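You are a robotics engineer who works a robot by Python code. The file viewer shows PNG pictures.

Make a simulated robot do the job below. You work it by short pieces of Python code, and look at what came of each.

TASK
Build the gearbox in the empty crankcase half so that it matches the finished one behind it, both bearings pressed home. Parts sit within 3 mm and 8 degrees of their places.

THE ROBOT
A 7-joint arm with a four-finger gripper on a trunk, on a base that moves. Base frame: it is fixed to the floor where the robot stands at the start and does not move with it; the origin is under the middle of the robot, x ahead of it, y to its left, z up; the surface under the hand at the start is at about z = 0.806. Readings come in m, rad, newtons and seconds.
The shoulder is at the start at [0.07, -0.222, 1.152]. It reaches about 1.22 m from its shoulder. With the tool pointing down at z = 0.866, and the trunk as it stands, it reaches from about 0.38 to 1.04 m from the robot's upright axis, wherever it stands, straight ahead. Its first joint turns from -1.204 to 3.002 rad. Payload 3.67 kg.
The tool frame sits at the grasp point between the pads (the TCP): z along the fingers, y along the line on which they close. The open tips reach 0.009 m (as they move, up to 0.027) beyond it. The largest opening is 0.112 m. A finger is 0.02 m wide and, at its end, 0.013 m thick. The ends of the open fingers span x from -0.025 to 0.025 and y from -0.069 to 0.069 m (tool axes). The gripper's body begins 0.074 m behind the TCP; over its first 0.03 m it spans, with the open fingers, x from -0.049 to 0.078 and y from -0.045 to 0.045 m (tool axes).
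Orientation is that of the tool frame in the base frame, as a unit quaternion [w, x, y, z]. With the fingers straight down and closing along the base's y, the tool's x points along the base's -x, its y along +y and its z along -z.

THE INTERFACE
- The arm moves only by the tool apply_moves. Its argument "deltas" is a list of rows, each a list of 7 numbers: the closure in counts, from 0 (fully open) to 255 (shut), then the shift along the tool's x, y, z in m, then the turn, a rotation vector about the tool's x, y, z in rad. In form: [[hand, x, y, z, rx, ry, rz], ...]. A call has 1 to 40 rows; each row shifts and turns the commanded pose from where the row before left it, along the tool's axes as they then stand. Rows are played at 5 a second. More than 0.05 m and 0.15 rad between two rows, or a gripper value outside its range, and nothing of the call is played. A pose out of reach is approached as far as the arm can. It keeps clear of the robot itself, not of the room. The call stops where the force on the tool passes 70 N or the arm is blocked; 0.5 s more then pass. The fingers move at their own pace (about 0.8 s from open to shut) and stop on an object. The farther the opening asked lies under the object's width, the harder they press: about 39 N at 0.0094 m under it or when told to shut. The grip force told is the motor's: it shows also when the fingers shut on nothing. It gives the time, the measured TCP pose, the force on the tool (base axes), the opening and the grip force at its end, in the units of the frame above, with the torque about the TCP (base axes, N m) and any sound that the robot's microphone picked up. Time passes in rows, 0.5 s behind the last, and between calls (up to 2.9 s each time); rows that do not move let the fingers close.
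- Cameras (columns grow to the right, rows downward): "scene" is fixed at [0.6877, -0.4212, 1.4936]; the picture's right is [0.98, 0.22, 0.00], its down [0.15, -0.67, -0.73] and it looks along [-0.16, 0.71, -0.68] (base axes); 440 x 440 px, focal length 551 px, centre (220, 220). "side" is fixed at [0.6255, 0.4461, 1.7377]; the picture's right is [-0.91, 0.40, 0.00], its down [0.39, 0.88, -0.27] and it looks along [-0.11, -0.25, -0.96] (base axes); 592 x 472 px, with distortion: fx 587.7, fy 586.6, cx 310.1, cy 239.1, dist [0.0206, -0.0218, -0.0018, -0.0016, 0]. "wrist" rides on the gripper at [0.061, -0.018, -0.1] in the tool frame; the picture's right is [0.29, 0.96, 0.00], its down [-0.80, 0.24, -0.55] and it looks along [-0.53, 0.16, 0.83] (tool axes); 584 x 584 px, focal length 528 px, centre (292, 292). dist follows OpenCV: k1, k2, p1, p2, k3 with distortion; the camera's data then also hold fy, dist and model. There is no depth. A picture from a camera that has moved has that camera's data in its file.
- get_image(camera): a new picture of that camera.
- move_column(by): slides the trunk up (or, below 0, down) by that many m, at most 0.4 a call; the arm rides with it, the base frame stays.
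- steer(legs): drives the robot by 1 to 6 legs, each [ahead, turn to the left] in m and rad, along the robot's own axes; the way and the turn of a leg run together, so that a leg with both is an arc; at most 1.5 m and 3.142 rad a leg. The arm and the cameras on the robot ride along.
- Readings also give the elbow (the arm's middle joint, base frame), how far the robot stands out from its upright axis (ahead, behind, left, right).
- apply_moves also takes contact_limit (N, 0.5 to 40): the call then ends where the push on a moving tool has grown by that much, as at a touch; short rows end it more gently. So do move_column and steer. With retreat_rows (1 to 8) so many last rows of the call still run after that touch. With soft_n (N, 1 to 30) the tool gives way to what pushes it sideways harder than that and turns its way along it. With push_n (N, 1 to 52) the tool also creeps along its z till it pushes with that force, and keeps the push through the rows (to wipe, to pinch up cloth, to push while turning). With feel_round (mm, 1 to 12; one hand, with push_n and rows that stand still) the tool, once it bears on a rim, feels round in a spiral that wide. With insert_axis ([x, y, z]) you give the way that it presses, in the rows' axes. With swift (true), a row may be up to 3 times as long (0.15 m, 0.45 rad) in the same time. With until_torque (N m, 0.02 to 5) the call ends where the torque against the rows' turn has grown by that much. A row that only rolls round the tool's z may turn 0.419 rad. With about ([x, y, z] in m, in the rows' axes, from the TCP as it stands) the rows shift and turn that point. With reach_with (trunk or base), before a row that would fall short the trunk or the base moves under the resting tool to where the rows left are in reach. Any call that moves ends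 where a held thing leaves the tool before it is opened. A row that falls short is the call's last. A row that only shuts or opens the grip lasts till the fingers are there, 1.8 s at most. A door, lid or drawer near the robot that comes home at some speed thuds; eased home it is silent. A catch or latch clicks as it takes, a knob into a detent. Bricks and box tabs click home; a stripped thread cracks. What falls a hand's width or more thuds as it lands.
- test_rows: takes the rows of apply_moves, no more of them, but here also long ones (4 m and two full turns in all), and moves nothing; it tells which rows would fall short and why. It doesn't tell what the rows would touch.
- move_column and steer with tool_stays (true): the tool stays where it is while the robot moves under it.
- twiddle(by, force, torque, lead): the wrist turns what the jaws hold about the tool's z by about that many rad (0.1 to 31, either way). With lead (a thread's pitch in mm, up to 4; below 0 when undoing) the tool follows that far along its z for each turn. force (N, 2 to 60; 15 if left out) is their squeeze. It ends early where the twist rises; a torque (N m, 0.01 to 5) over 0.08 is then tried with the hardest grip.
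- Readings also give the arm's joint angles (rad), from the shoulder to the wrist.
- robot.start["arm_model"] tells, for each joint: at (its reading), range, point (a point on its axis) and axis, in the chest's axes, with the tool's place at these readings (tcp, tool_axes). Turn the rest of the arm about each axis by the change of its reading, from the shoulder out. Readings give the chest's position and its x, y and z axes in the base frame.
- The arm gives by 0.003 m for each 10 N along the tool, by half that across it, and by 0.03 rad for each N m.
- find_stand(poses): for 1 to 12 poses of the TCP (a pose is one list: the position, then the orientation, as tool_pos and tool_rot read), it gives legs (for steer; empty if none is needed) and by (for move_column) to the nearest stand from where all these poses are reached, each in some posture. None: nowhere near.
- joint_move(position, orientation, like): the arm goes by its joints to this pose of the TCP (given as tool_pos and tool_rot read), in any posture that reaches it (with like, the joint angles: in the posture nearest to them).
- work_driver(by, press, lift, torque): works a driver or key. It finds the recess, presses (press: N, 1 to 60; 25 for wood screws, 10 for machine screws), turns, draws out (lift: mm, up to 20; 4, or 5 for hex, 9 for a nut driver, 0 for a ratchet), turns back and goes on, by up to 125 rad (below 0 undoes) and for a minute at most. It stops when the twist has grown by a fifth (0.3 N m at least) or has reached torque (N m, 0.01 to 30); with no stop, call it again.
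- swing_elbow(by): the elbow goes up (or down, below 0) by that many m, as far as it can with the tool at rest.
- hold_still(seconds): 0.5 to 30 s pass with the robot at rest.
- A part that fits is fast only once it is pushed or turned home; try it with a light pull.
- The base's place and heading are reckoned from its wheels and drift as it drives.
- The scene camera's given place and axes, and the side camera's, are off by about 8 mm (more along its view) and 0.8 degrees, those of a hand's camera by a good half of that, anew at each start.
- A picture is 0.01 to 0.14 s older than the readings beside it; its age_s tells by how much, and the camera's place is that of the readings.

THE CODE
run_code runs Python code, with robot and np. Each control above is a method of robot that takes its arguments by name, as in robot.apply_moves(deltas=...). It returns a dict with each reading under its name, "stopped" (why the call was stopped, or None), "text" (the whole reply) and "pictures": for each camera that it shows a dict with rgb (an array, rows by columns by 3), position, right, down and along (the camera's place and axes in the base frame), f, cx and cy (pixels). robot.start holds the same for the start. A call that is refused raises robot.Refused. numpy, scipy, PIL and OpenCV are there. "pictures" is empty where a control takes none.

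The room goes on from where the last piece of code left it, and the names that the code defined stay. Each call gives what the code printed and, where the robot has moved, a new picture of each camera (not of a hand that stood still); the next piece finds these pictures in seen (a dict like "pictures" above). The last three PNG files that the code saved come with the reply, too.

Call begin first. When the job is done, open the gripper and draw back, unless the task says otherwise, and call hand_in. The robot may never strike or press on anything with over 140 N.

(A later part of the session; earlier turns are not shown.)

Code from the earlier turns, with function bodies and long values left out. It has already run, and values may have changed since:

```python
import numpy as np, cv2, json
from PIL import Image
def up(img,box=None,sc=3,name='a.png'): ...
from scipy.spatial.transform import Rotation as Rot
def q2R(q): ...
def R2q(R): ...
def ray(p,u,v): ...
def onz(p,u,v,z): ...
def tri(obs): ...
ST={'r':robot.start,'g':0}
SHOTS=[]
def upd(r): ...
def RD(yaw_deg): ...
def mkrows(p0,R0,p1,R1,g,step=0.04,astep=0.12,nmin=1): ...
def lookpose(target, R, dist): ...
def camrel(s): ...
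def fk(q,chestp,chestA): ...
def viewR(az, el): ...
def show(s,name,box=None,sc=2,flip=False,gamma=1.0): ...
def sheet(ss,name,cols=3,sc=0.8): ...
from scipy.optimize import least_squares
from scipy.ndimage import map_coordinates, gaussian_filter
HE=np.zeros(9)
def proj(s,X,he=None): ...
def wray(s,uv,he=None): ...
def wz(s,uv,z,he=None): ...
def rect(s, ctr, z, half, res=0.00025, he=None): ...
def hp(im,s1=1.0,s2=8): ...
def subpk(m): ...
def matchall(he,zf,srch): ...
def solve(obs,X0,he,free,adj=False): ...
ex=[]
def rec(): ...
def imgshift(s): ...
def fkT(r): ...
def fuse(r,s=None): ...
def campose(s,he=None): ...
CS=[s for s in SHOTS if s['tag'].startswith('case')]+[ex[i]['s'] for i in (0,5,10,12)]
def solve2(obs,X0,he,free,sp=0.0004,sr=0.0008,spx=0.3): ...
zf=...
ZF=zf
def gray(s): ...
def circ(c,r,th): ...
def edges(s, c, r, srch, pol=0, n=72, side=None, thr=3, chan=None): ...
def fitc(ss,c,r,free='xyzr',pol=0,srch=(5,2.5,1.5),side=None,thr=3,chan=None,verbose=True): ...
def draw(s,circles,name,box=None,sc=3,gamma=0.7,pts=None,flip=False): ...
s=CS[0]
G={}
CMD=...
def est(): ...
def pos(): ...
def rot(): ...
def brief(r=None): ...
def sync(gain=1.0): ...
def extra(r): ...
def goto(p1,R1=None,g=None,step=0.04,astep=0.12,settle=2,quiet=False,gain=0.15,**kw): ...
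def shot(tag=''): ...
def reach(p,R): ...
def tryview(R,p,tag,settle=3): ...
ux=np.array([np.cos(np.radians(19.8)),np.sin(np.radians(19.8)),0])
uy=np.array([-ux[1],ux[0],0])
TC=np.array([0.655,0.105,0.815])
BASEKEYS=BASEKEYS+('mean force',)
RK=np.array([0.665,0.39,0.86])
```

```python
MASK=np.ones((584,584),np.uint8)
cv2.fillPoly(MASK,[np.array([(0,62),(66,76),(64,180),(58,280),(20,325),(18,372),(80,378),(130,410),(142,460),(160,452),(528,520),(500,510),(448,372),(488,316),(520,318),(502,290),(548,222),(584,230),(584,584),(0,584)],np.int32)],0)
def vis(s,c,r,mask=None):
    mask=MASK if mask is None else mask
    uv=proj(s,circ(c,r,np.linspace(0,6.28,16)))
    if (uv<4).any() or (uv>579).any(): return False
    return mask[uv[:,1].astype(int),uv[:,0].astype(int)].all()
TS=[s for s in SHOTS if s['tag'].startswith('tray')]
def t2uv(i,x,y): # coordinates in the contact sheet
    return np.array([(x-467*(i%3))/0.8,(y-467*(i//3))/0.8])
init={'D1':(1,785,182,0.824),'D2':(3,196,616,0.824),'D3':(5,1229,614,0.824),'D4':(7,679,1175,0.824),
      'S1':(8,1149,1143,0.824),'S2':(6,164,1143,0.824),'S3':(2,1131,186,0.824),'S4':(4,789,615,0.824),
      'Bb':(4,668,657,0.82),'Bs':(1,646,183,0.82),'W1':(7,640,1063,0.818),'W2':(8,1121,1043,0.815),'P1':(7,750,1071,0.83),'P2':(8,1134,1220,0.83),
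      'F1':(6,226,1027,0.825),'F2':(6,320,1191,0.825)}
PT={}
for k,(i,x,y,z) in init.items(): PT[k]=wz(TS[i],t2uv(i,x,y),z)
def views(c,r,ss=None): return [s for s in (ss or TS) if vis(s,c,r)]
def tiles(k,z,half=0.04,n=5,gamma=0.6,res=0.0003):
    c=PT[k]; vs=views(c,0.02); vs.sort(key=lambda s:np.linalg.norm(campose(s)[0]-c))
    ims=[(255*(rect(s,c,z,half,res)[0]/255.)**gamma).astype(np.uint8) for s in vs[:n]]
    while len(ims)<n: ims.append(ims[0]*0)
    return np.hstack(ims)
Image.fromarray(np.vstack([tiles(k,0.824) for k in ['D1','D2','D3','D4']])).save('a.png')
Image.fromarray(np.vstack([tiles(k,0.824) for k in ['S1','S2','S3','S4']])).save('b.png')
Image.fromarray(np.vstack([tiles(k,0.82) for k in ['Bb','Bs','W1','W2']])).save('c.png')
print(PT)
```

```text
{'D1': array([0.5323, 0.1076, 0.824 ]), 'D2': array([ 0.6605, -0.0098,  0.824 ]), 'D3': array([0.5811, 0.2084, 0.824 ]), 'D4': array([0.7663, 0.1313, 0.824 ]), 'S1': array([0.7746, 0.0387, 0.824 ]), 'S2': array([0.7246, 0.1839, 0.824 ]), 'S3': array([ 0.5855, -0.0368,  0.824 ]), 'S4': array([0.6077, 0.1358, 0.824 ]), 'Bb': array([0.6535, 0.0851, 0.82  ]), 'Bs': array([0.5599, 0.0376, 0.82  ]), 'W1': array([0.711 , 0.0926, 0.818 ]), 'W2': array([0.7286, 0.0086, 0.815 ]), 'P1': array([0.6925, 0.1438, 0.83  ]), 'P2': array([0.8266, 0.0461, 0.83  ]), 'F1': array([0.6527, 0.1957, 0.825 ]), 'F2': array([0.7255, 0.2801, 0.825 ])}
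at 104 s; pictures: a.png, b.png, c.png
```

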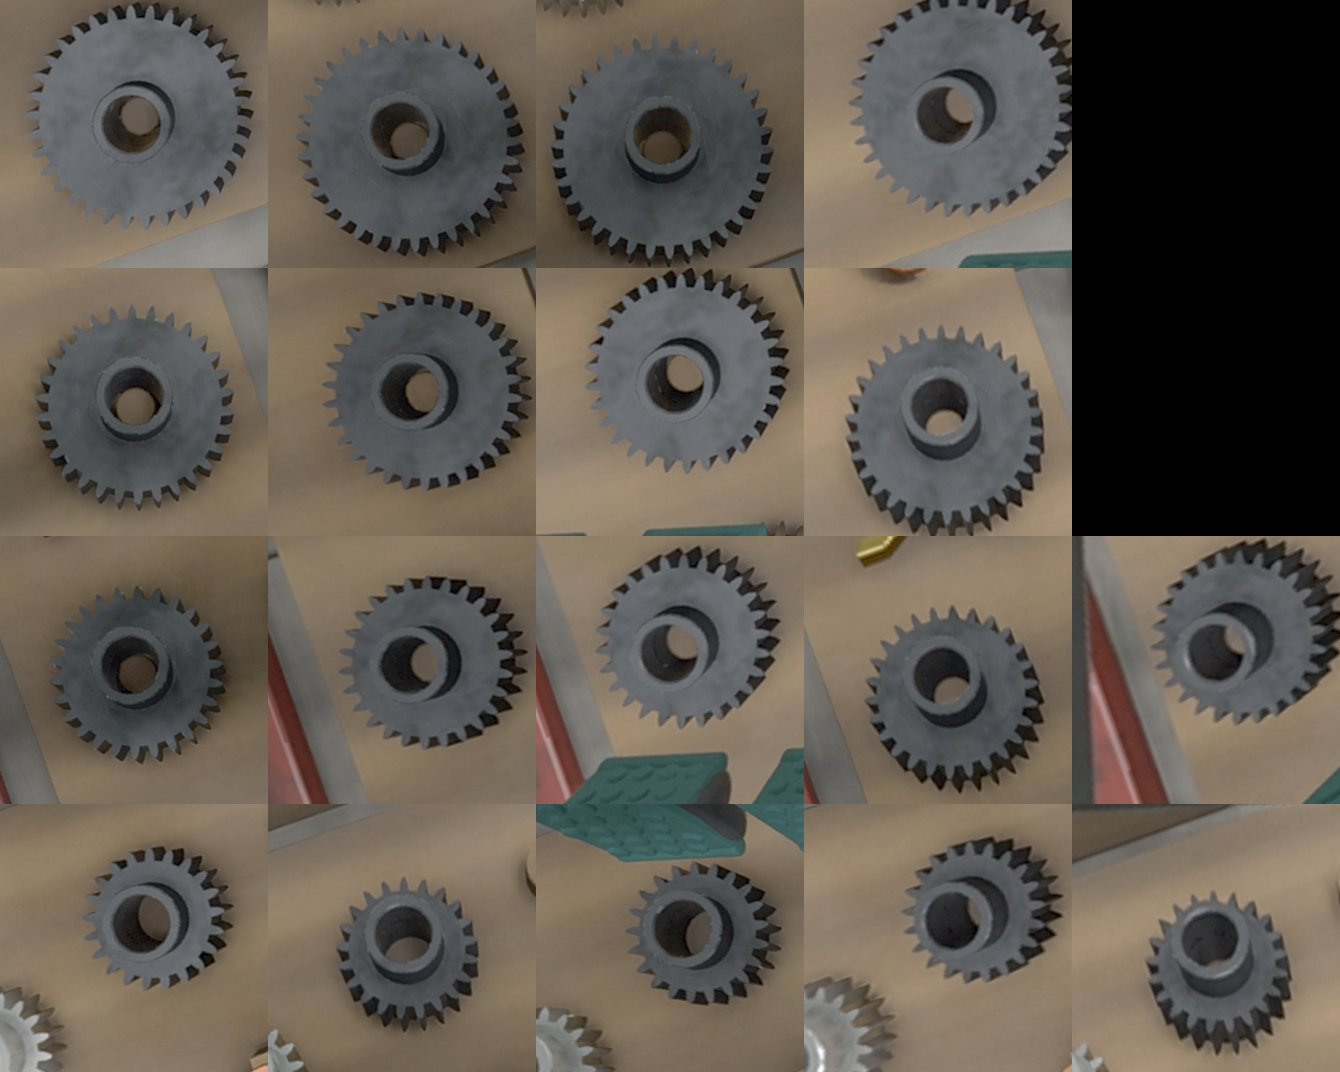

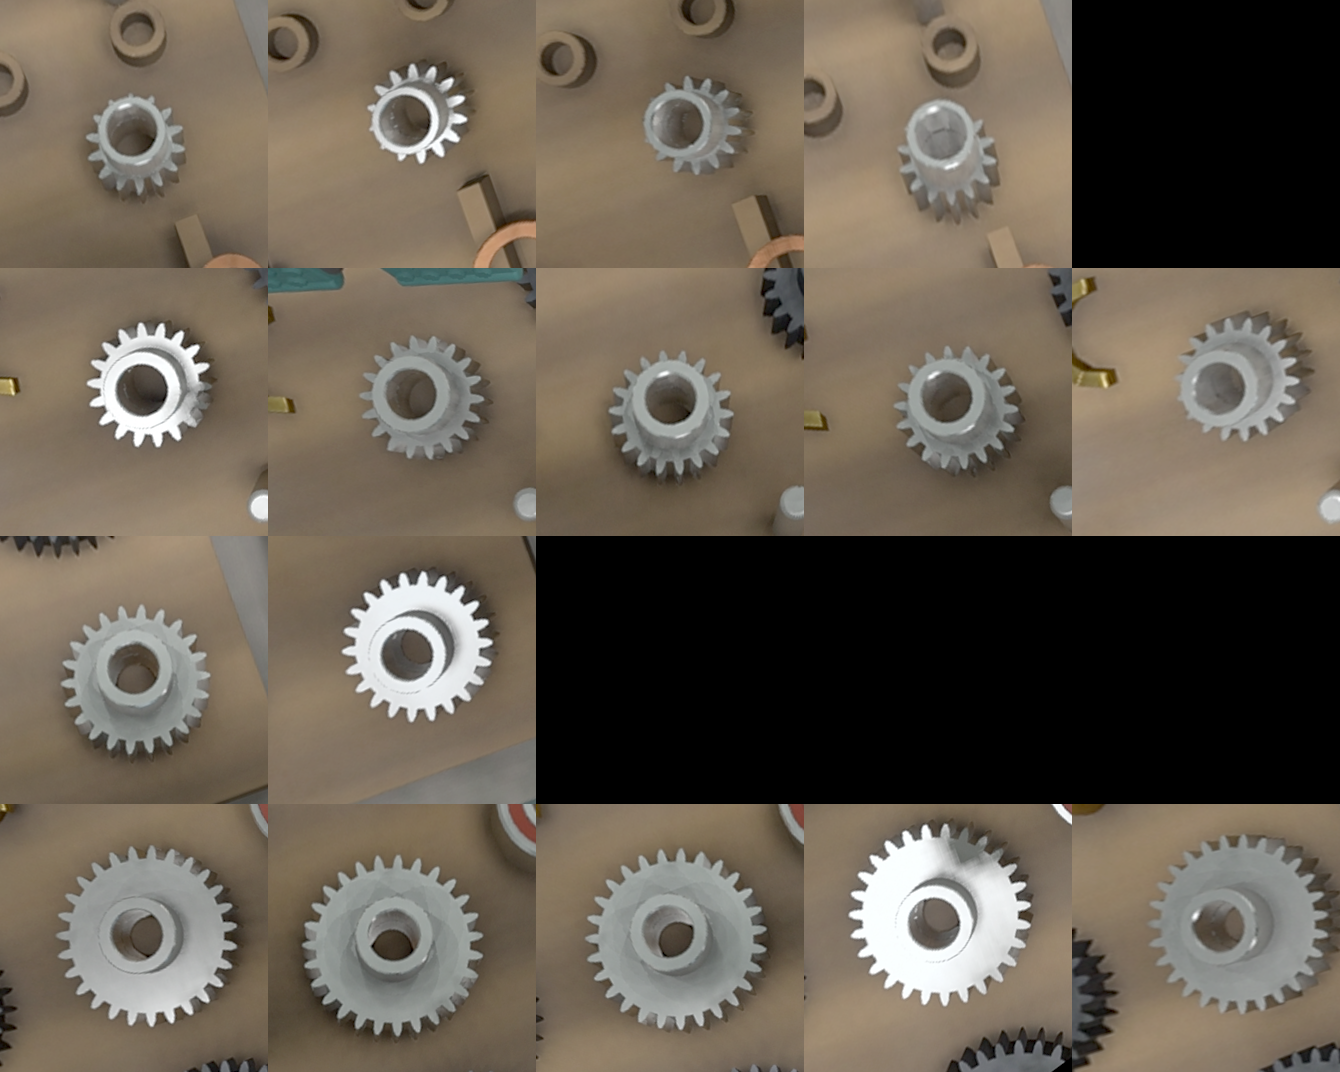

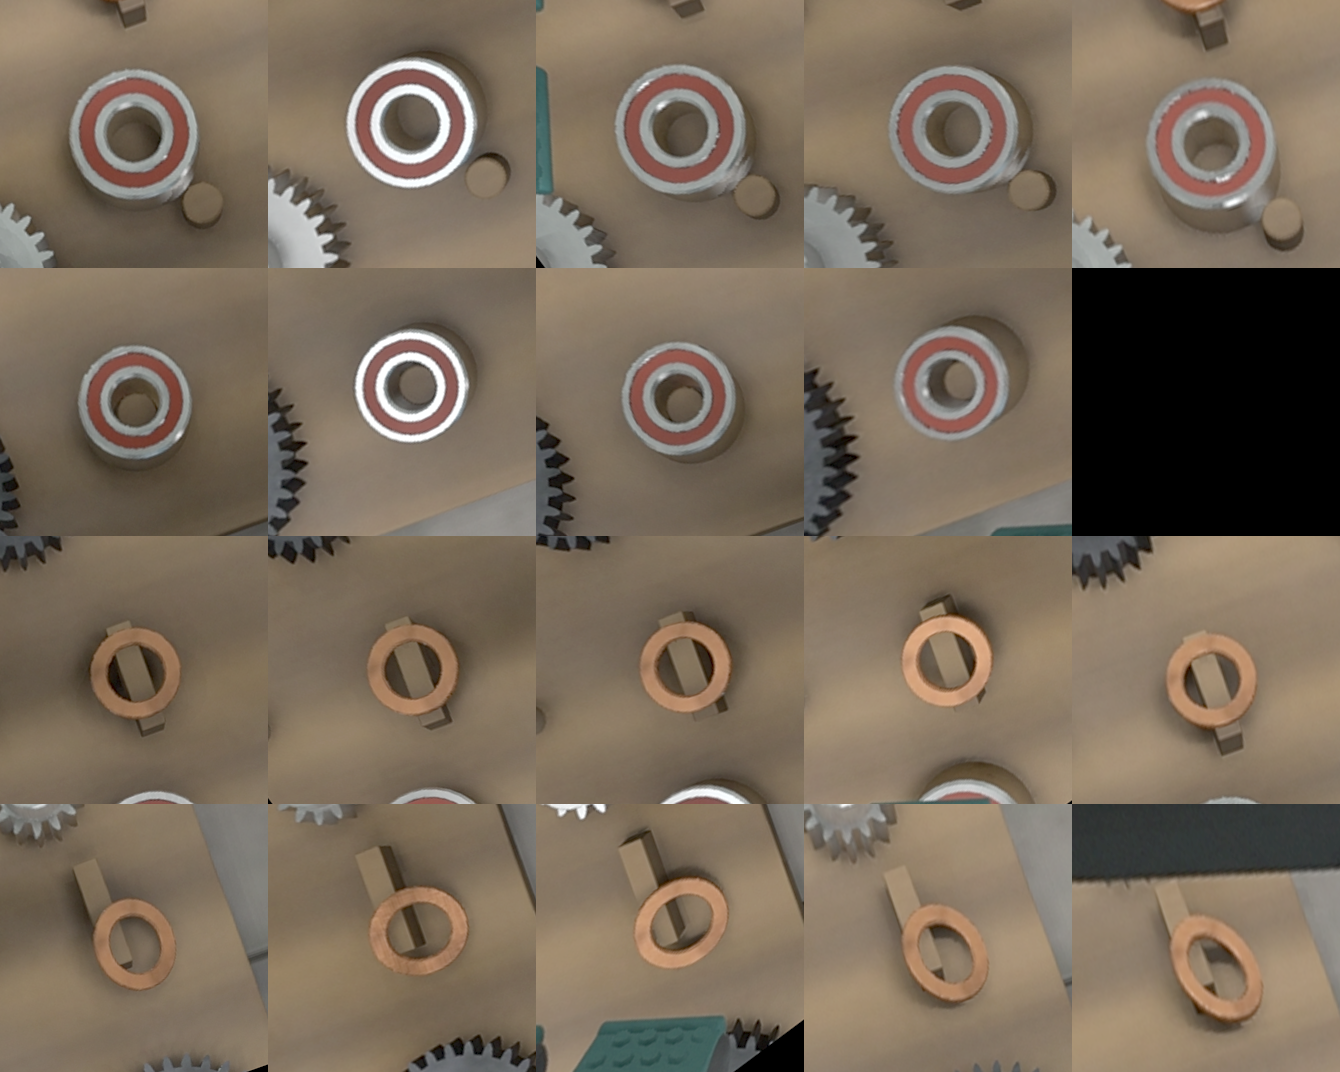

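```python
C={}
for k in ['D1','D2','D3','D4','S1','S2','S3','S4']:
    vs=views(PT[k],0.014); print(k,len(vs),end=' ')
    C[k]=fitc(vs,PT[k],0.0085 if k[0]=='D' else 0.0075,'xyzr',pol=1,srch=(4,3,2,1.5))
    print('     hub',end=' '); fitc(vs,C[k][:3],0.011,'xyzr',pol=-1,srch=(2.5,1.5),side='near')
for k,r1,r2 in [('Bb',0.012,0.0165),('Bs',0.0098,0.0142)]:
    vs=views(PT[k],0.02); print(k,len(vs),end=' ')
    C[k]=fitc(vs,PT[k],r2,'xyzr',pol=-1,chan=(1,-0.5,-0.5),srch=(6,3,2,1.5))
    fitc(vs,C[k][:3],r1,'xyzr',pol=1,chan=(1,-0.5,-0.5),srch=(3,2,1.5))
    fitc(vs,C[k][:3],r2+0.003,'xyzr',pol=-1,side='far',srch=(3,2,1.5))
    fitc(vs,C[k][:3],r1-0.0035,'xyzr',pol=1,srch=(3,2,1.5))
k='W1'; vs=views(PT[k],0.02)
C[k]=fitc(vs,PT[k],0.0135,'xyzr',pol=-1,chan=(1,0,-1),srch=(5,3,2,1.5)); fitc(vs,C[k][:3],0.0085,'xyzr',pol=1,chan=(1,0,-1),srch=(3,2,1.5))
for k in ['P1','P2']:
    vs=views(PT[k],0.01); print(k,len(vs)); C[k]=fitc(vs,PT[k],0.0035,'xyzr',pol=-1,srch=(5,3,2,1.5))
for k in ['F1','F2']:
    vs=views(PT[k],0.01); print(k,len(vs)); C[k]=fitc(vs,PT[k],0.005,'xyzr',pol=1,srch=(5,3,2,1.5))
draw(TS[7],C.values(),'a.png',sc=2); draw(TS[16],C.values(),'b.png',sc=2)
Image.fromarray(np.vstack([tiles(k,z,0.065,3,0.6,0.00028) for k,z in [('F1',0.814),('F2',0.814)]])).save('c.png')
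```

```text
D1 4 circle [534.31 109.34 820.91   8.9 ] n 196 med 0.193
     hub circle [534.29 109.2  820.54  11.38] n 97 med 0.137
D2 4 circle [663.65  -9.22 818.93   8.95] n 232 med 0.15
     hub circle [663.6   -9.17 818.53  11.51] n 132 med 0.121
D3 5 circle [582.31 208.97 820.5    8.66] n 175 med 0.163
     hub circle [582.43 209.15 819.4   11.21] n 108 med 0.178
D4 7 circle [769.72 131.17 820.69   8.64] n 311 med 0.218
     hub circle [770.11 131.19 819.85  11.56] n 209 med 0.207
S1 6 circle [775.78  38.17 822.97   7.99] n 195 med 0.165
     hub circle [776.62  38.45 823.24  11.16] n 122 med 0.214
S2 8 circle [727.47 182.86 820.25   7.79] n 504 med 0.235
     hub circle [727.36 182.66 819.78  11.31] n 250 med 0.23
S3 2 circle [585.85 -36.75 824.02   7.69] n 96 med 0.136
     hub circle [585.18 -36.89 824.93  11.25] n 41 med 0.137
S4 9 circle [609.55 136.88 819.43   7.77] n 407 med 0.307
     hub circle [609.87 136.93 818.75  11.24] n 203 med 0.227
Bb 7 circle [656.02  85.25 815.17  16.65] n 362 med 0.179
circle [656.02  85.25 815.16  12.22] n 361 med 0.173
circle [656.01  85.14 815.54  19.2 ] n 155 med 0.191
circle [656.02  85.29 814.63   8.58] n 357 med 0.181
Bs 4 circle [559.85  37.24 820.65  14.16] n 102 med 0.076
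circle [559.91  37.21 820.37  10.53] n 111 med 0.106
circle [562.88  37.34 815.92  16.55] n 144 med 0.189
circle [559.35  37.23 820.78   7.52] n 114 med 0.127
circle [712.56  91.66 814.01  13.97] n 429 med 0.224
circle [712.5   91.6  813.96   8.87] n 432 med 0.182
P1 10
circle [694.3  145.26 824.65   4.37] n 487 med 0.294
P2 3
circle [831.05  47.63 824.24   4.39] n 201 med 0.231
F1 7
circle [654.74 195.72 818.92   6.16] n 336 med 0.146
F2 4
circle [726.19 278.53 825.95   5.6 ] n 129 med 0.168
at 104 s; pictures: a.png, b.png, c.png
```

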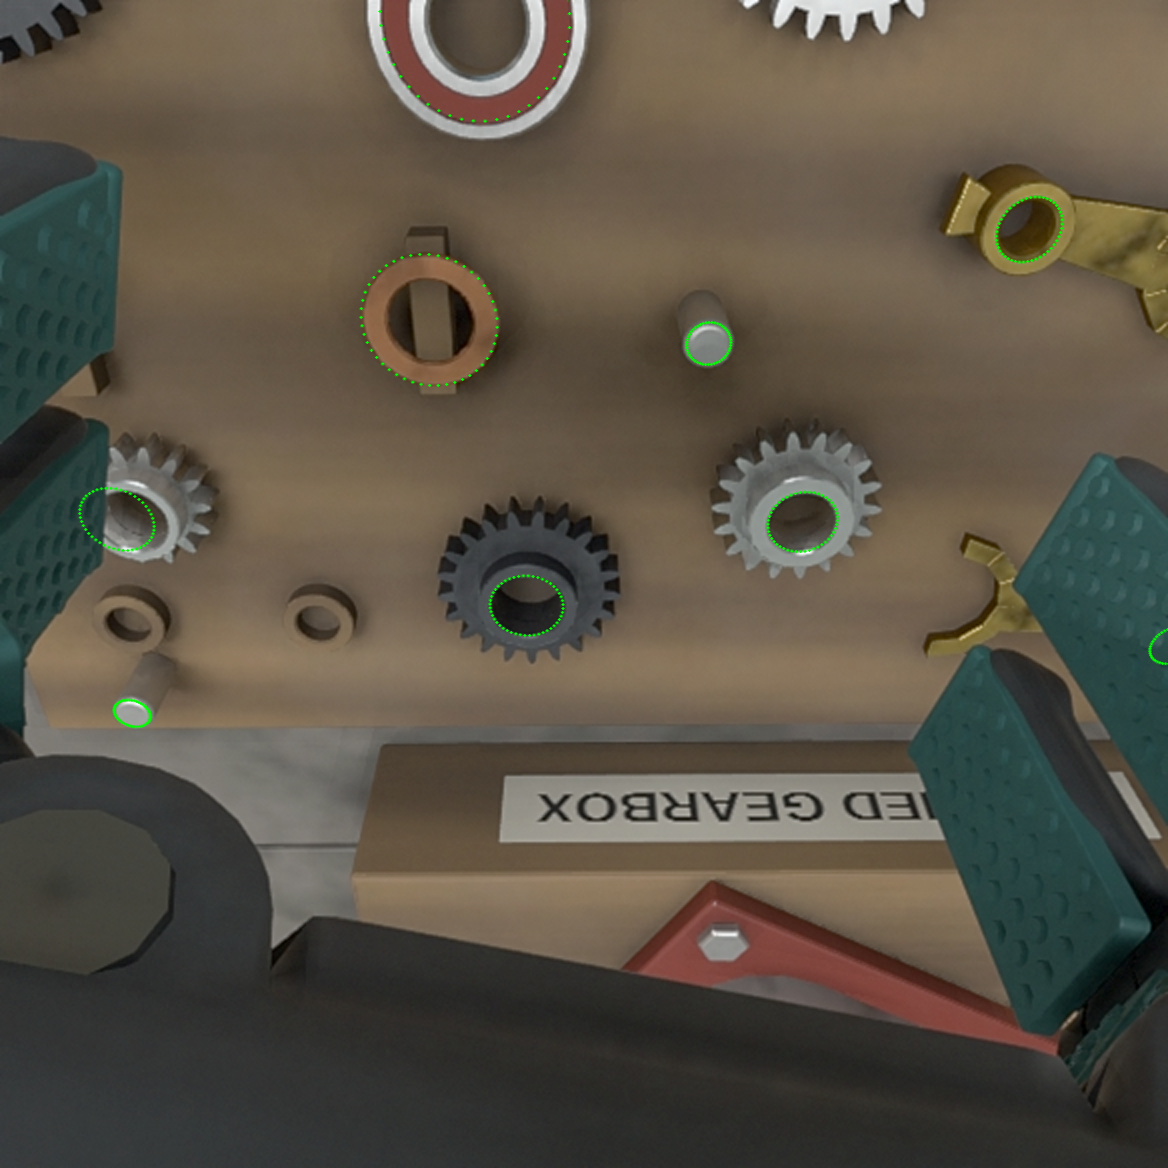

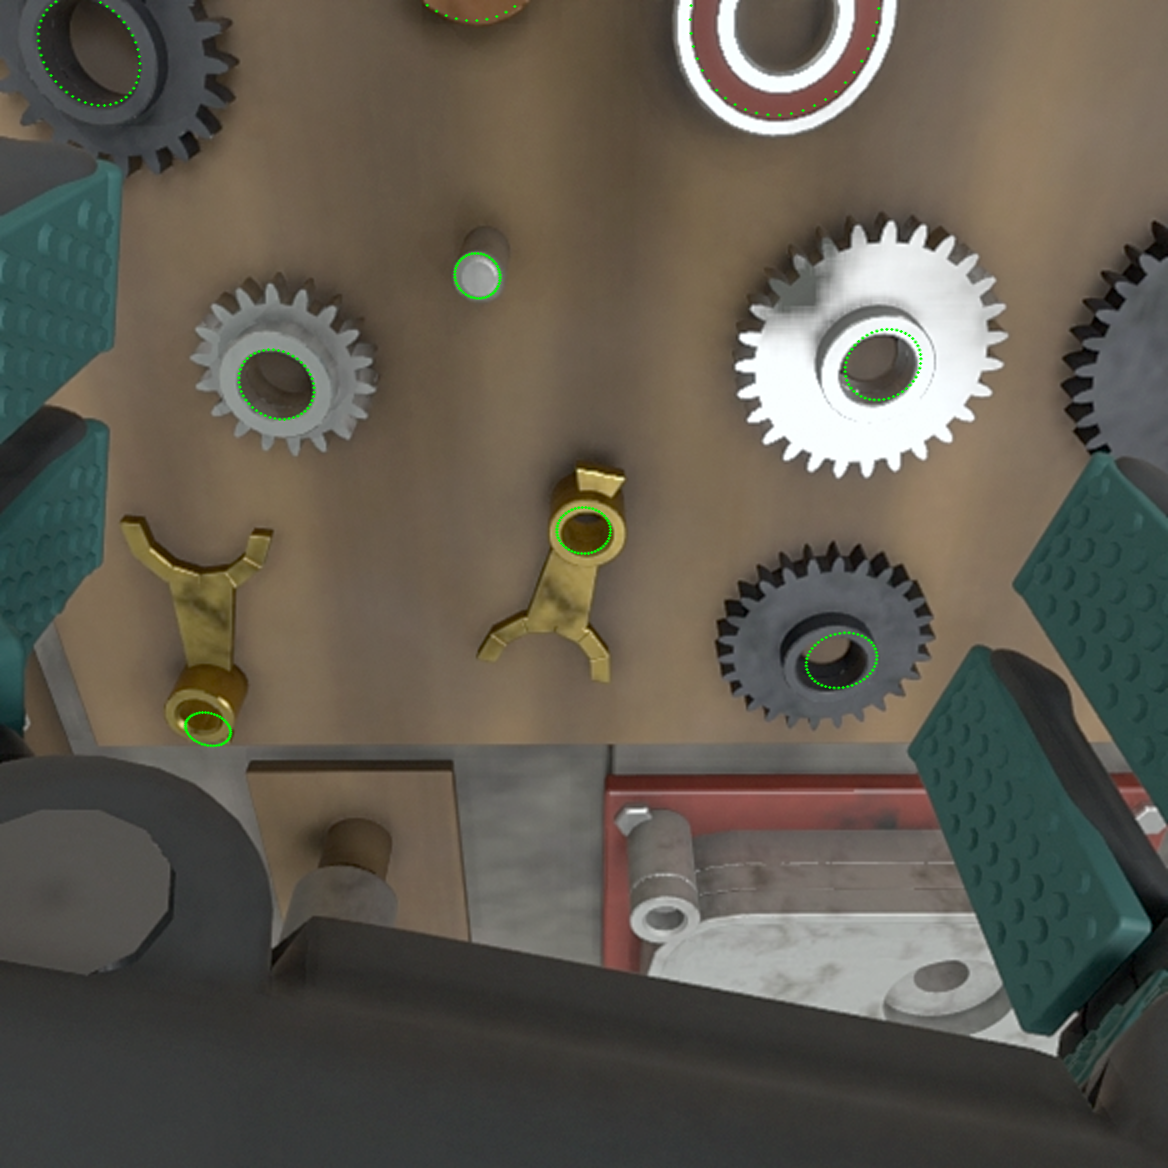

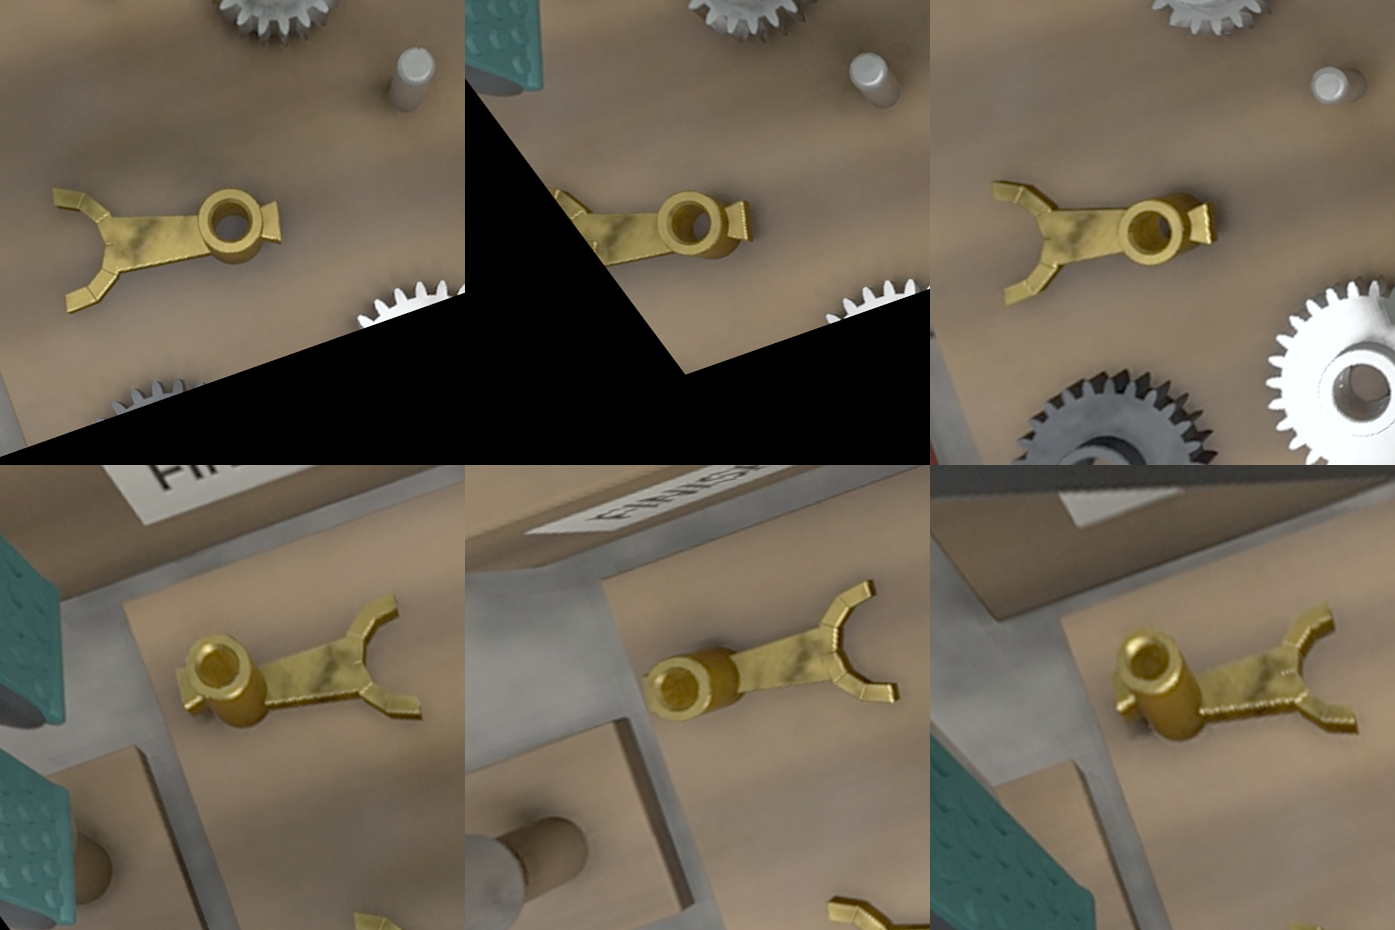

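```python
RED=(1,-0.5,-0.5);COP=(1,0,-1)
zin={'Bb':0.8155,'Bs':0.8155,'W1':0.8145,'P1':0.825,'P2':0.825}
LM={}
for k,(i,x,y,z) in init.items():
    if k=='W2': continue
    PT[k]=wz(TS[i],t2uv(i,x,y),zin.get(k,0.820))
    if k[0] in 'DS': sp=dict(r=0.0088 if k[0]=='D' else 0.0078,pol=1,chan=None)
    elif k[0]=='B': sp=dict(r=0.0166 if k=='Bb' else 0.0144,pol=-1,chan=RED)
    elif k[0]=='W': sp=dict(r=0.014,pol=-1,chan=COP)
    elif k[0]=='P': sp=dict(r=0.0044,pol=-1,chan=None)
    else: sp=dict(r=0.006,pol=1,chan=None)
    vs=views(PT[k],sp['r']+0.004); print(k,len(vs),end=' ')
    x=fitc(vs,PT[k],sp['r'],'xy',pol=sp['pol'],chan=sp['chan'],srch=(3,2.5),verbose=False)
    x=fitc(vs,x[:3],x[3],'xyzr',pol=sp['pol'],chan=sp['chan'],srch=(2.5,2,1.5))
    LM[k]=dict(x=x,pol=sp['pol'],chan=sp['chan'],views=vs)
for k in ['pb','ps','rod','drum','pbh','psh']:
    LM[k]=dict(x=G[k].copy(),pol=1,chan=None,views=[s for s in CS if vis(s,G[k][:3],G[k][3]+0.002)])
def jointBA(LM,free=(0,1,2,3,4,5),srch=2,sp=0.0004,sr=0.0008,sig=0.25):
    V=[]
    for l in LM.values():
        for s in l['views']:
            if not any(s is v for v in V): V.append(s)
    for s in V: s.setdefault('adj',np.zeros(6))
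    keys=list(LM); E=[]
    for j,k in enumerate(keys):
        l=LM[k]
        for s in l['views']:
            e=edges(s,l['x'][:3],l['x'][3],srch,l['pol'],n=32,chan=l['chan'])
            if len(e)>8: E.append((j,[i for i,v in enumerate(V) if v is s][0],e))
    free=list(free);nf=len(free);nl=len(keys);nv=len(V)
    x0=np.r_[HE[free],np.concatenate([LM[k]['x'] for k in keys]),np.concatenate([s['adj'] for s in V])]
    def setx(x):
        HE[free]=x[:nf]
        for j,k in enumerate(keys): LM[k]['x']=x[nf+4*j:nf+4*j+4].copy()
        for i,s in enumerate(V): s['adj']=x[nf+4*nl+6*i:nf+4*nl+6*i+6].copy()
    def f(x):
        setx(x);out=[]
        cp=[campose(s) for s in V]
        for j,i,e in E:
            y=LM[keys[j]]['x'];c,R,f_,cx,cy=cp[i]
            d=np.c_[(e[:,0]-cx)/f_,(e[:,1]-cy)/f_,np.ones(len(e))]@R.T
            t=(y[2]-c[2])/d[:,2]
            out.append((np.linalg.norm(c[:2]+d[:,:2]*t[:,None]-y[:2],axis=1)-y[3])*1e3/sig)
        out.append((x[nf+4*nl:].reshape(-1,6)/[sp,sp,sp,sr,sr,sr]).ravel())
        return np.concatenate(out)
    from scipy.sparse import lil_matrix
    m=sum(len(e) for _,_,e in E); Sp=lil_matrix((m+6*nv,len(x0)),dtype=int);o=0
    for j,i,e in E:
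        Sp[o:o+len(e),:nf]=1;Sp[o:o+len(e),nf+4*j:nf+4*j+4]=1;Sp[o:o+len(e),nf+4*nl+6*i:nf+4*nl+6*i+6]=1;o+=len(e)
    for i in range(6*nv): Sp[m+i,nf+4*nl+i]=1
    from scipy.optimize._numdiff import approx_derivative,group_columns
    Sp=Sp.tocsr();grp=group_columns(Sp);x=x0.copy()
    for it in range(8):
        r=f(x);J=approx_derivative(f,x,method='2-point',abs_step=1e-7,sparsity=(Sp,grp)).toarray()
        w=np.ones(len(r));w[:m]=1/(1+(r[:m]/0.7)**2)
        H=J.T@(J*w[:,None]);x=x-np.linalg.solve(H,J.T@(w*r))
    r=f(x);print('med',np.median(np.abs(r[:m]))*sig,'HE',HE[free]*1e3,'sd',np.sqrt(np.diag(np.linalg.inv(H)))[:nf]*1e3,'adj rms',np.sqrt((x[nf+4*nl:].reshape(-1,6)**2).mean(0))*1e3)
for sr in (3,2,1.5): jointBA(LM,srch=sr)
for k,l in LM.items(): print(k,len(l['views']),np.round(l['x']*1e3,2))
print(np.linalg.norm(LM['pb']['x'][:2]-LM['ps']['x'][:2]),np.linalg.norm(LM['rod']['x'][:2]-LM['drum']['x'][:2]))
```

```text
D1 5 circle [534.12 109.62 820.26   8.96] n 233 med 0.19
D2 4 circle [663.65  -9.22 818.93   8.95] n 232 med 0.15
D3 5 circle [582.31 208.97 820.5    8.66] n 175 med 0.162
D4 7 circle [770.24 131.24 820.07   8.64] n 399 med 0.267
S1 6 circle [777.29  39.68 820.35   7.94] n 276 med 0.212
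S2 8 circle [727.47 182.86 820.25   7.79] n 505 med 0.236
S3 2 circle [588.32 -36.31 819.67   8.01] n 144 med 0.091
S4 9 circle [609.69 136.98 819.39   7.72] n 407 med 0.297
Bb 7 circle [656.02  85.25 815.17  16.65] n 361 med 0.179
Bs 4 circle [562.87  37.35 815.35  14.52] n 279 med 0.174
W1 8 circle [712.56  91.66 814.01  13.98] n 429 med 0.221
P1 12 circle [694.34 145.12 824.17   4.31] n 606 med 0.287
P2 3 circle [831.05  47.63 824.24   4.39] n 201 med 0.23
F1 9 circle [654.71 195.66 819.09   6.16] n 431 med 0.187
F2 4 circle [729.48 280.32 820.68   6.06] n 226 med 0.2
med 0.08775895122321332 HE [ 0.8137  1.8318 -5.0542 -5.8571 -1.6611  0.0058] sd [0.189  0.3676 0.6019 0.4846 0.6568 0.7869] adj rms [0.3763 0.3158 0.3391 0.2422 0.2361 0.4051]
med 0.08838692936348741 HE [ 0.7515  1.8883 -5.1374 -5.6614 -1.4447 -0.1099] sd [0.188  0.3669 0.6017 0.4782 0.652  0.7852] adj rms [0.39   0.3271 0.3391 0.2457 0.2423 0.4048]
med 0.08788287377388013 HE [ 0.7305  1.9123 -5.1645 -5.5678 -1.3632 -0.046 ] sd [0.1875 0.3669 0.6017 0.4774 0.65   0.7844] adj rms [0.3896 0.3264 0.3353 0.249  0.2434 0.4039]
D1 5 [535.01 109.53 820.16   8.95]
D2 4 [663.71  -9.6  819.97   8.99]
D3 5 [583.28 210.01 820.49   8.8 ]
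D4 7 [770.67 131.35 820.13   8.82]
S1 6 [778.23  39.66 820.66   8.05]
S2 8 [727.56 182.77 820.59   7.89]
S3 2 [588.39 -36.87 820.35   8.01]
S4 9 [610.13 136.89 820.73   8.02]
Bb 7 [655.75  84.65 816.43  16.65]
Bs 4 [562.81  36.79 816.43  14.55]
W1 8 [712.09  91.08 815.29  13.94]
P1 12 [694.4  144.91 825.01   4.49]
P2 3 [832.07  47.16 825.05   4.45]
F1 9 [653.55 194.72 821.03   6.11]
F2 4 [729.32 280.57 821.04   6.13]
pb 16 [494.25 309.96 829.93  20.27]
ps 16 [477.79 354.98 829.91  17.79]
rod 16 [527.28 347.56 830.03   5.17]
drum 16 [555.45 357.84 830.06   6.16]
pbh 16 [494.23 309.98 821.12   8.55]
psh 16 [477.79 354.99 821.12   7.56]
0.04792799876240533 0.029981983673359854
at 104 s; pictures: none, as the robot has not moved
```

```python
for k in ['pb','ps','rod','drum','pbh','psh']: G[k]=LM[k]['x'].copy()
for k in LM: C[k]=LM[k]['x'].copy()
for k in ['d1','d2']:
    vs=[s for s in CS if vis(s,G[k+'o'][:3],0.011)]
    G[k+'o']=fitc(vs,G[k+'o'][:3],0.0093,'xyzr',pol=-1,side='far',srch=(2,1.5))
    G[k]=fitc(vs,G[k][:3],0.0053,'xyzr',pol=1,srch=(2,1.5))
RS=[s for s in SHOTS if s['tag']=='rack']
def wtri(obs):
    A=np.zeros((3,3));b=np.zeros(3)
    for s,uv in obs:
        o,d=wray(s,uv);M=np.eye(3)-np.outer(d,d);A+=M;b+=M@o
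    X=np.linalg.solve(A,b); return X,[np.round(np.linalg.norm(proj(s,X)-uv),1) for s,uv in obs]
def r2uv(i,x,y): return (RS[i],np.array([(x-701*(i%2))/1.2,(y-701*(i//2))/1.2]))
RT={}
for k,l in {'drum':[(0,177,438),(1,923,351),(2,188,1091),(3,923,1165)],'rod':[(0,311,417),(1,1035,387),(2,315,1078),(3,1011,1113)],'DS':[(0,439,436),(1,1125,445),(2,432,1090),(3,1111,1090)],'SS':[(1,1206,502),(2,562,1105),(3,1244,1064)]}.items():
    RT[k],e=wtri([r2uv(*a) for a in l]); print(k,RT[k],e)
show(RS[0],'a.png',(100,120,520,400),3.4,True,0.7)
show(RS[3],'b.png',(120,90,500,420),3.4,True,0.7)
```

```text
circle [416.31 383.54 841.16   9.21] n 557 med 0.088
circle [416.27 383.52 840.11   5.25] n 833 med 0.094
circle [596.55 292.02 841.14   9.18] n 399 med 0.112
circle [596.5  291.97 840.04   5.28] n 629 med 0.152
drum [0.6794 0.3284 0.9029] [np.float64(1.0), np.float64(1.9), np.float64(2.1), np.float64(1.2)]
rod [0.6625 0.3733 0.8951] [np.float64(1.2), np.float64(0.7), np.float64(0.5), np.float64(0.1)]
DS [0.6464 0.4163 0.903 ] [np.float64(1.2), np.float64(0.8), np.float64(1.3), np.float64(0.5)]
SS [0.6299 0.461  0.9126] [np.float64(0.9), np.float64(1.9), np.float64(1.6)]
at 104 s; pictures: a.png, b.png
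```

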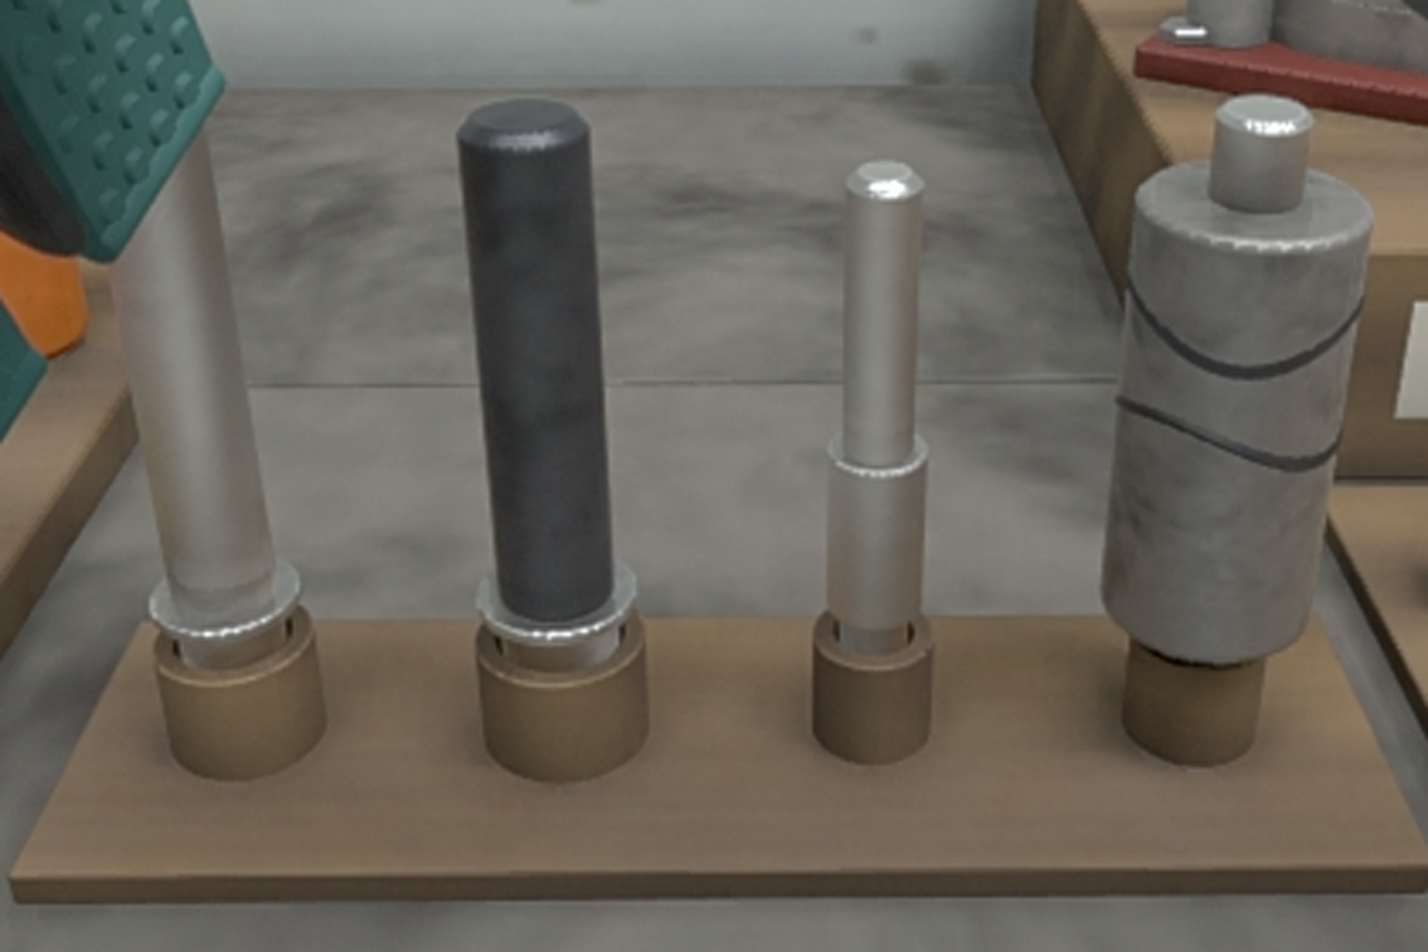

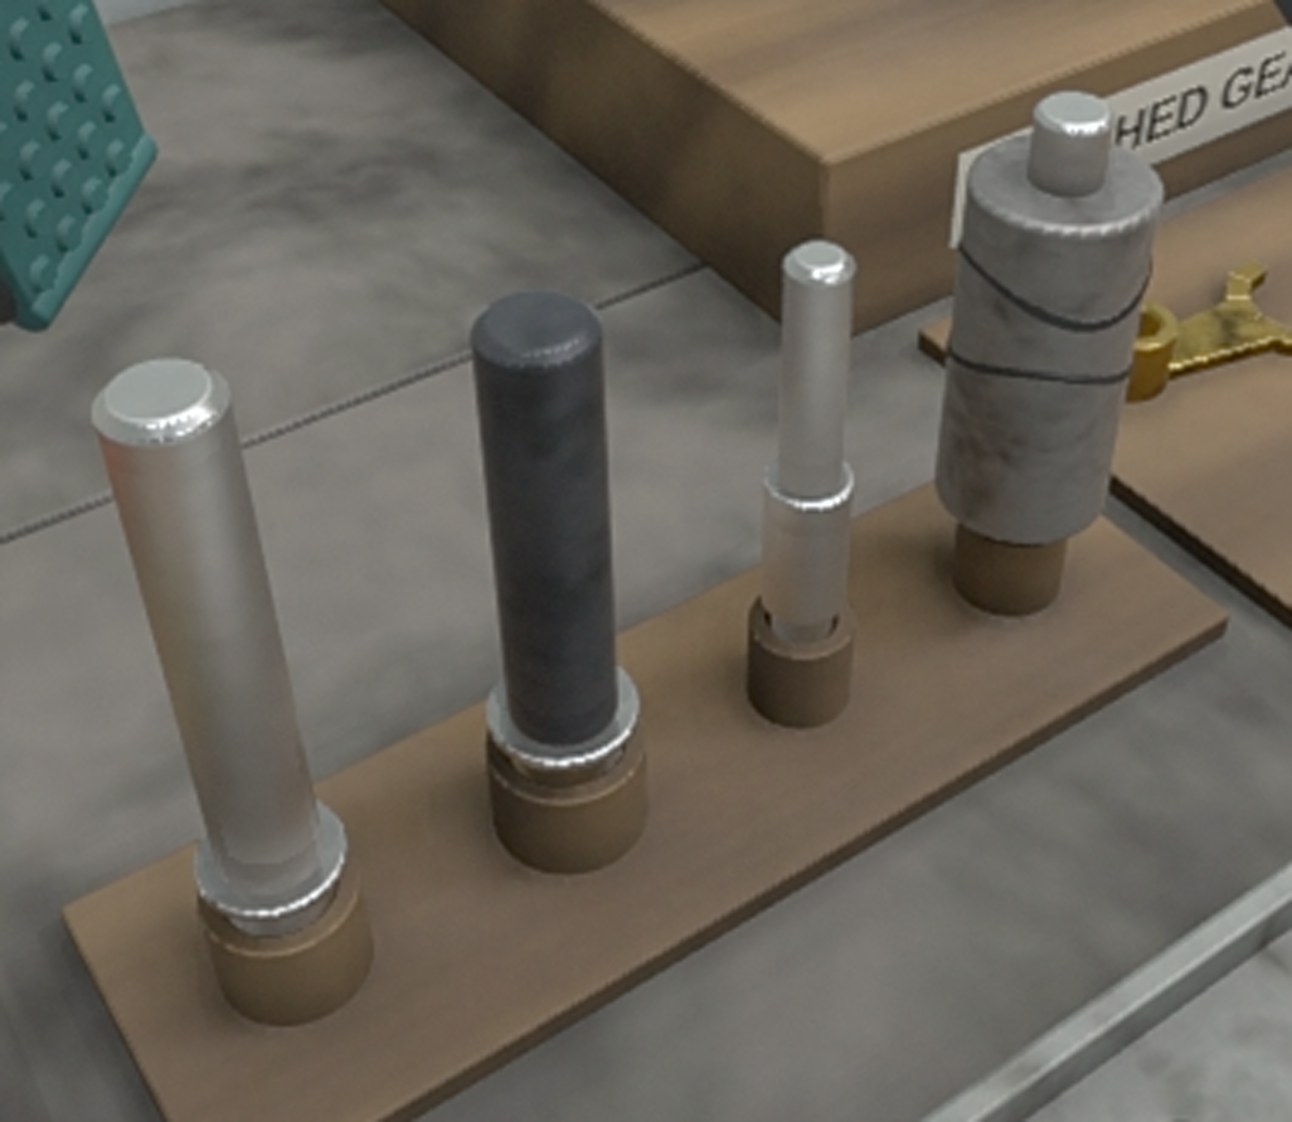

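```python
FS={s['tag']:s for s in SHOTS if s['tag'].startswith('fin')}
def f2uv(tag,x,y): # from the flipped 3x crops (100,110,484,470)
    return (FS[tag],np.array([484-(x+0.5)/3-0.5,470-(y+0.5)/3-0.5]))
FT={}
for k,l in {'SS':[('fin_17_68',739,220),('fin_55_68',795,252),('fin_90_68',757,257),('fin_-15_68',696,192),('fin_-42_68',603,205)],
 'DS':[('fin_17_68',485,250),('fin_55_68',653,258),('fin_-15_68',405,255),('fin_-42_68',343,297)],
 'drum':[('fin_17_68',343,372),('fin_55_68',265,333),('fin_90_68',317,269),('fin_-15_68',574,380),('fin_-42_68',747,387)],
 'rod':[('fin_17_68',467,374),('fin_55_68',462,366),('fin_90_68',496,326),('fin_-42_68',620,391)],
 'd1':[('fin_17_68',1069,543),('fin_90_68',1103,880),('fin_-15_68',888,455)],
 'd2':[('fin_55_68',116,517),('fin_-42_68',243,1000)]}.items():
    FT[k],e=wtri([f2uv(*a) for a in l]); print(k,FT[k],e)
A=np.array([G[k][:2] for k in ['ps','pb','drum','rod','d1','d2']]);B=np.array([FT[k][:2] for k in ['SS','DS','drum','rod','d1','d2']])
H=(A-A.mean(0)).T@(B-B.mean(0)); FANG=np.arctan2(H[0,1]-H[1,0],H[0,0]+H[1,1]); R2=Rot.from_euler('z',FANG).as_matrix()[:2,:2]
def c2f(xy): return (np.array(xy)[...,:2]-A.mean(0))@R2.T+B.mean(0)
print(np.degrees(FANG),(c2f(A)-B)*1e3)
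FV=[s for s in FS.values()]
fb=fitc([s for s in FV if vis(s,[*c2f(G['d1']),0.891],0.01)],[*c2f(G['d1']),0.891],0.0092,'xyzr',pol=0,side='near',srch=(4,3,2,1.5))
def vrect(s,xy,z0,z1,half,res=0.00015,gamma=0.6,ticks=True,off=0):
    cam=campose(s)[0]; d=np.array([xy[0]-cam[0],xy[1]-cam[1],0]);d/=np.linalg.norm(d); t=np.array([d[1],-d[0],0])
    a=np.arange(-half,half,res);z=np.arange(z1,z0,-res)
    X=np.array([xy[0],xy[1],0])-d*off+a[None,:,None]*t+z[:,None,None]*np.array([0,0,1.])
    uv=proj(s,X).astype(np.float32)
    im=(255*(cv2.remap(s['rgb'],uv[...,0],uv[...,1],cv2.INTER_CUBIC)/255.)**gamma).astype(np.uint8)
    if ticks:
        for zz in np.arange(np.ceil(z0*200)/200,z1,0.005):
            y=int(round((z1-zz)/res)); cv2.line(im,(0,y),(25,y),(0,255,0),1); cv2.line(im,(len(a)//2-4,y),(len(a)//2+4,y),(0,255,0),1)
            cv2.putText(im,'%d'%round(zz*1e3),(27,y+4),cv2.FONT_HERSHEY_SIMPLEX,0.4,(0,255,0),1)
        for aa in np.arange(-np.floor(half*200)/200,half,0.005):
            x=int(round((aa+half)/res)); cv2.line(im,(x,0),(x,12 if abs(aa)>1e-6 else 30),(0,255,0),1)
    return im
Image.fromarray(np.hstack([vrect(FS['fin_90_68'],FT['SS'],0.87,0.98,0.035,0.00012),vrect(FS['fin_-42_68'],FT['DS'],0.87,0.98,0.04,0.00012)])).save('a.png')
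Image.fromarray(np.hstack([vrect(FS['fin_90_68'],FT['rod'],0.87,0.98,0.02,0.00012),vrect(FS['fin_55_68'],FT['rod'],0.87,0.98,0.02,0.00012),vrect(FS['fin_90_68'],FT['drum'],0.87,0.98,0.022,0.00012),vrect(FS['fin_17_68'],FT['d1'],0.87,0.98,0.018,0.00012)])).save('b.png')
Image.fromarray(np.hstack([vrect(RS[0],RT[k],0.80,0.92,0.02,0.00012) for k in ['SS','DS','rod','drum']])).save('c.png')
```

```text
SS [0.9301 0.235  0.9656] [np.float64(0.9), np.float64(0.9), np.float64(0.2), np.float64(0.3), np.float64(1.7)]
DS [0.94   0.2817 0.9558] [np.float64(0.2), np.float64(0.9), np.float64(0.3), np.float64(1.2)]
drum [0.8629 0.2736 0.9556] [np.float64(0.8), np.float64(1.9), np.float64(0.4), np.float64(0.7), np.float64(1.9)]
rod [0.8922 0.2674 0.9476] [np.float64(0.1), np.float64(2.1), np.float64(0.4), np.float64(1.9)]
d1 [0.9676 0.178  0.9022] [np.float64(1.1), np.float64(1.2), np.float64(0.3)]
d2 [0.8631 0.3511 0.9027] [np.float64(1.3), np.float64(2.3)]
148.0435762865737 [[ 0.1546 -0.1375]
 [ 0.1888  0.0483]
 [-0.02   -0.0799]
 [ 0.047  -0.0016]
 [-0.2062  0.0746]
 [-0.1643  0.0962]]
circle [966.78 178.04 890.48   9.05] n 229 med 0.305
at 104 s; pictures: a.png, b.png, c.png
```

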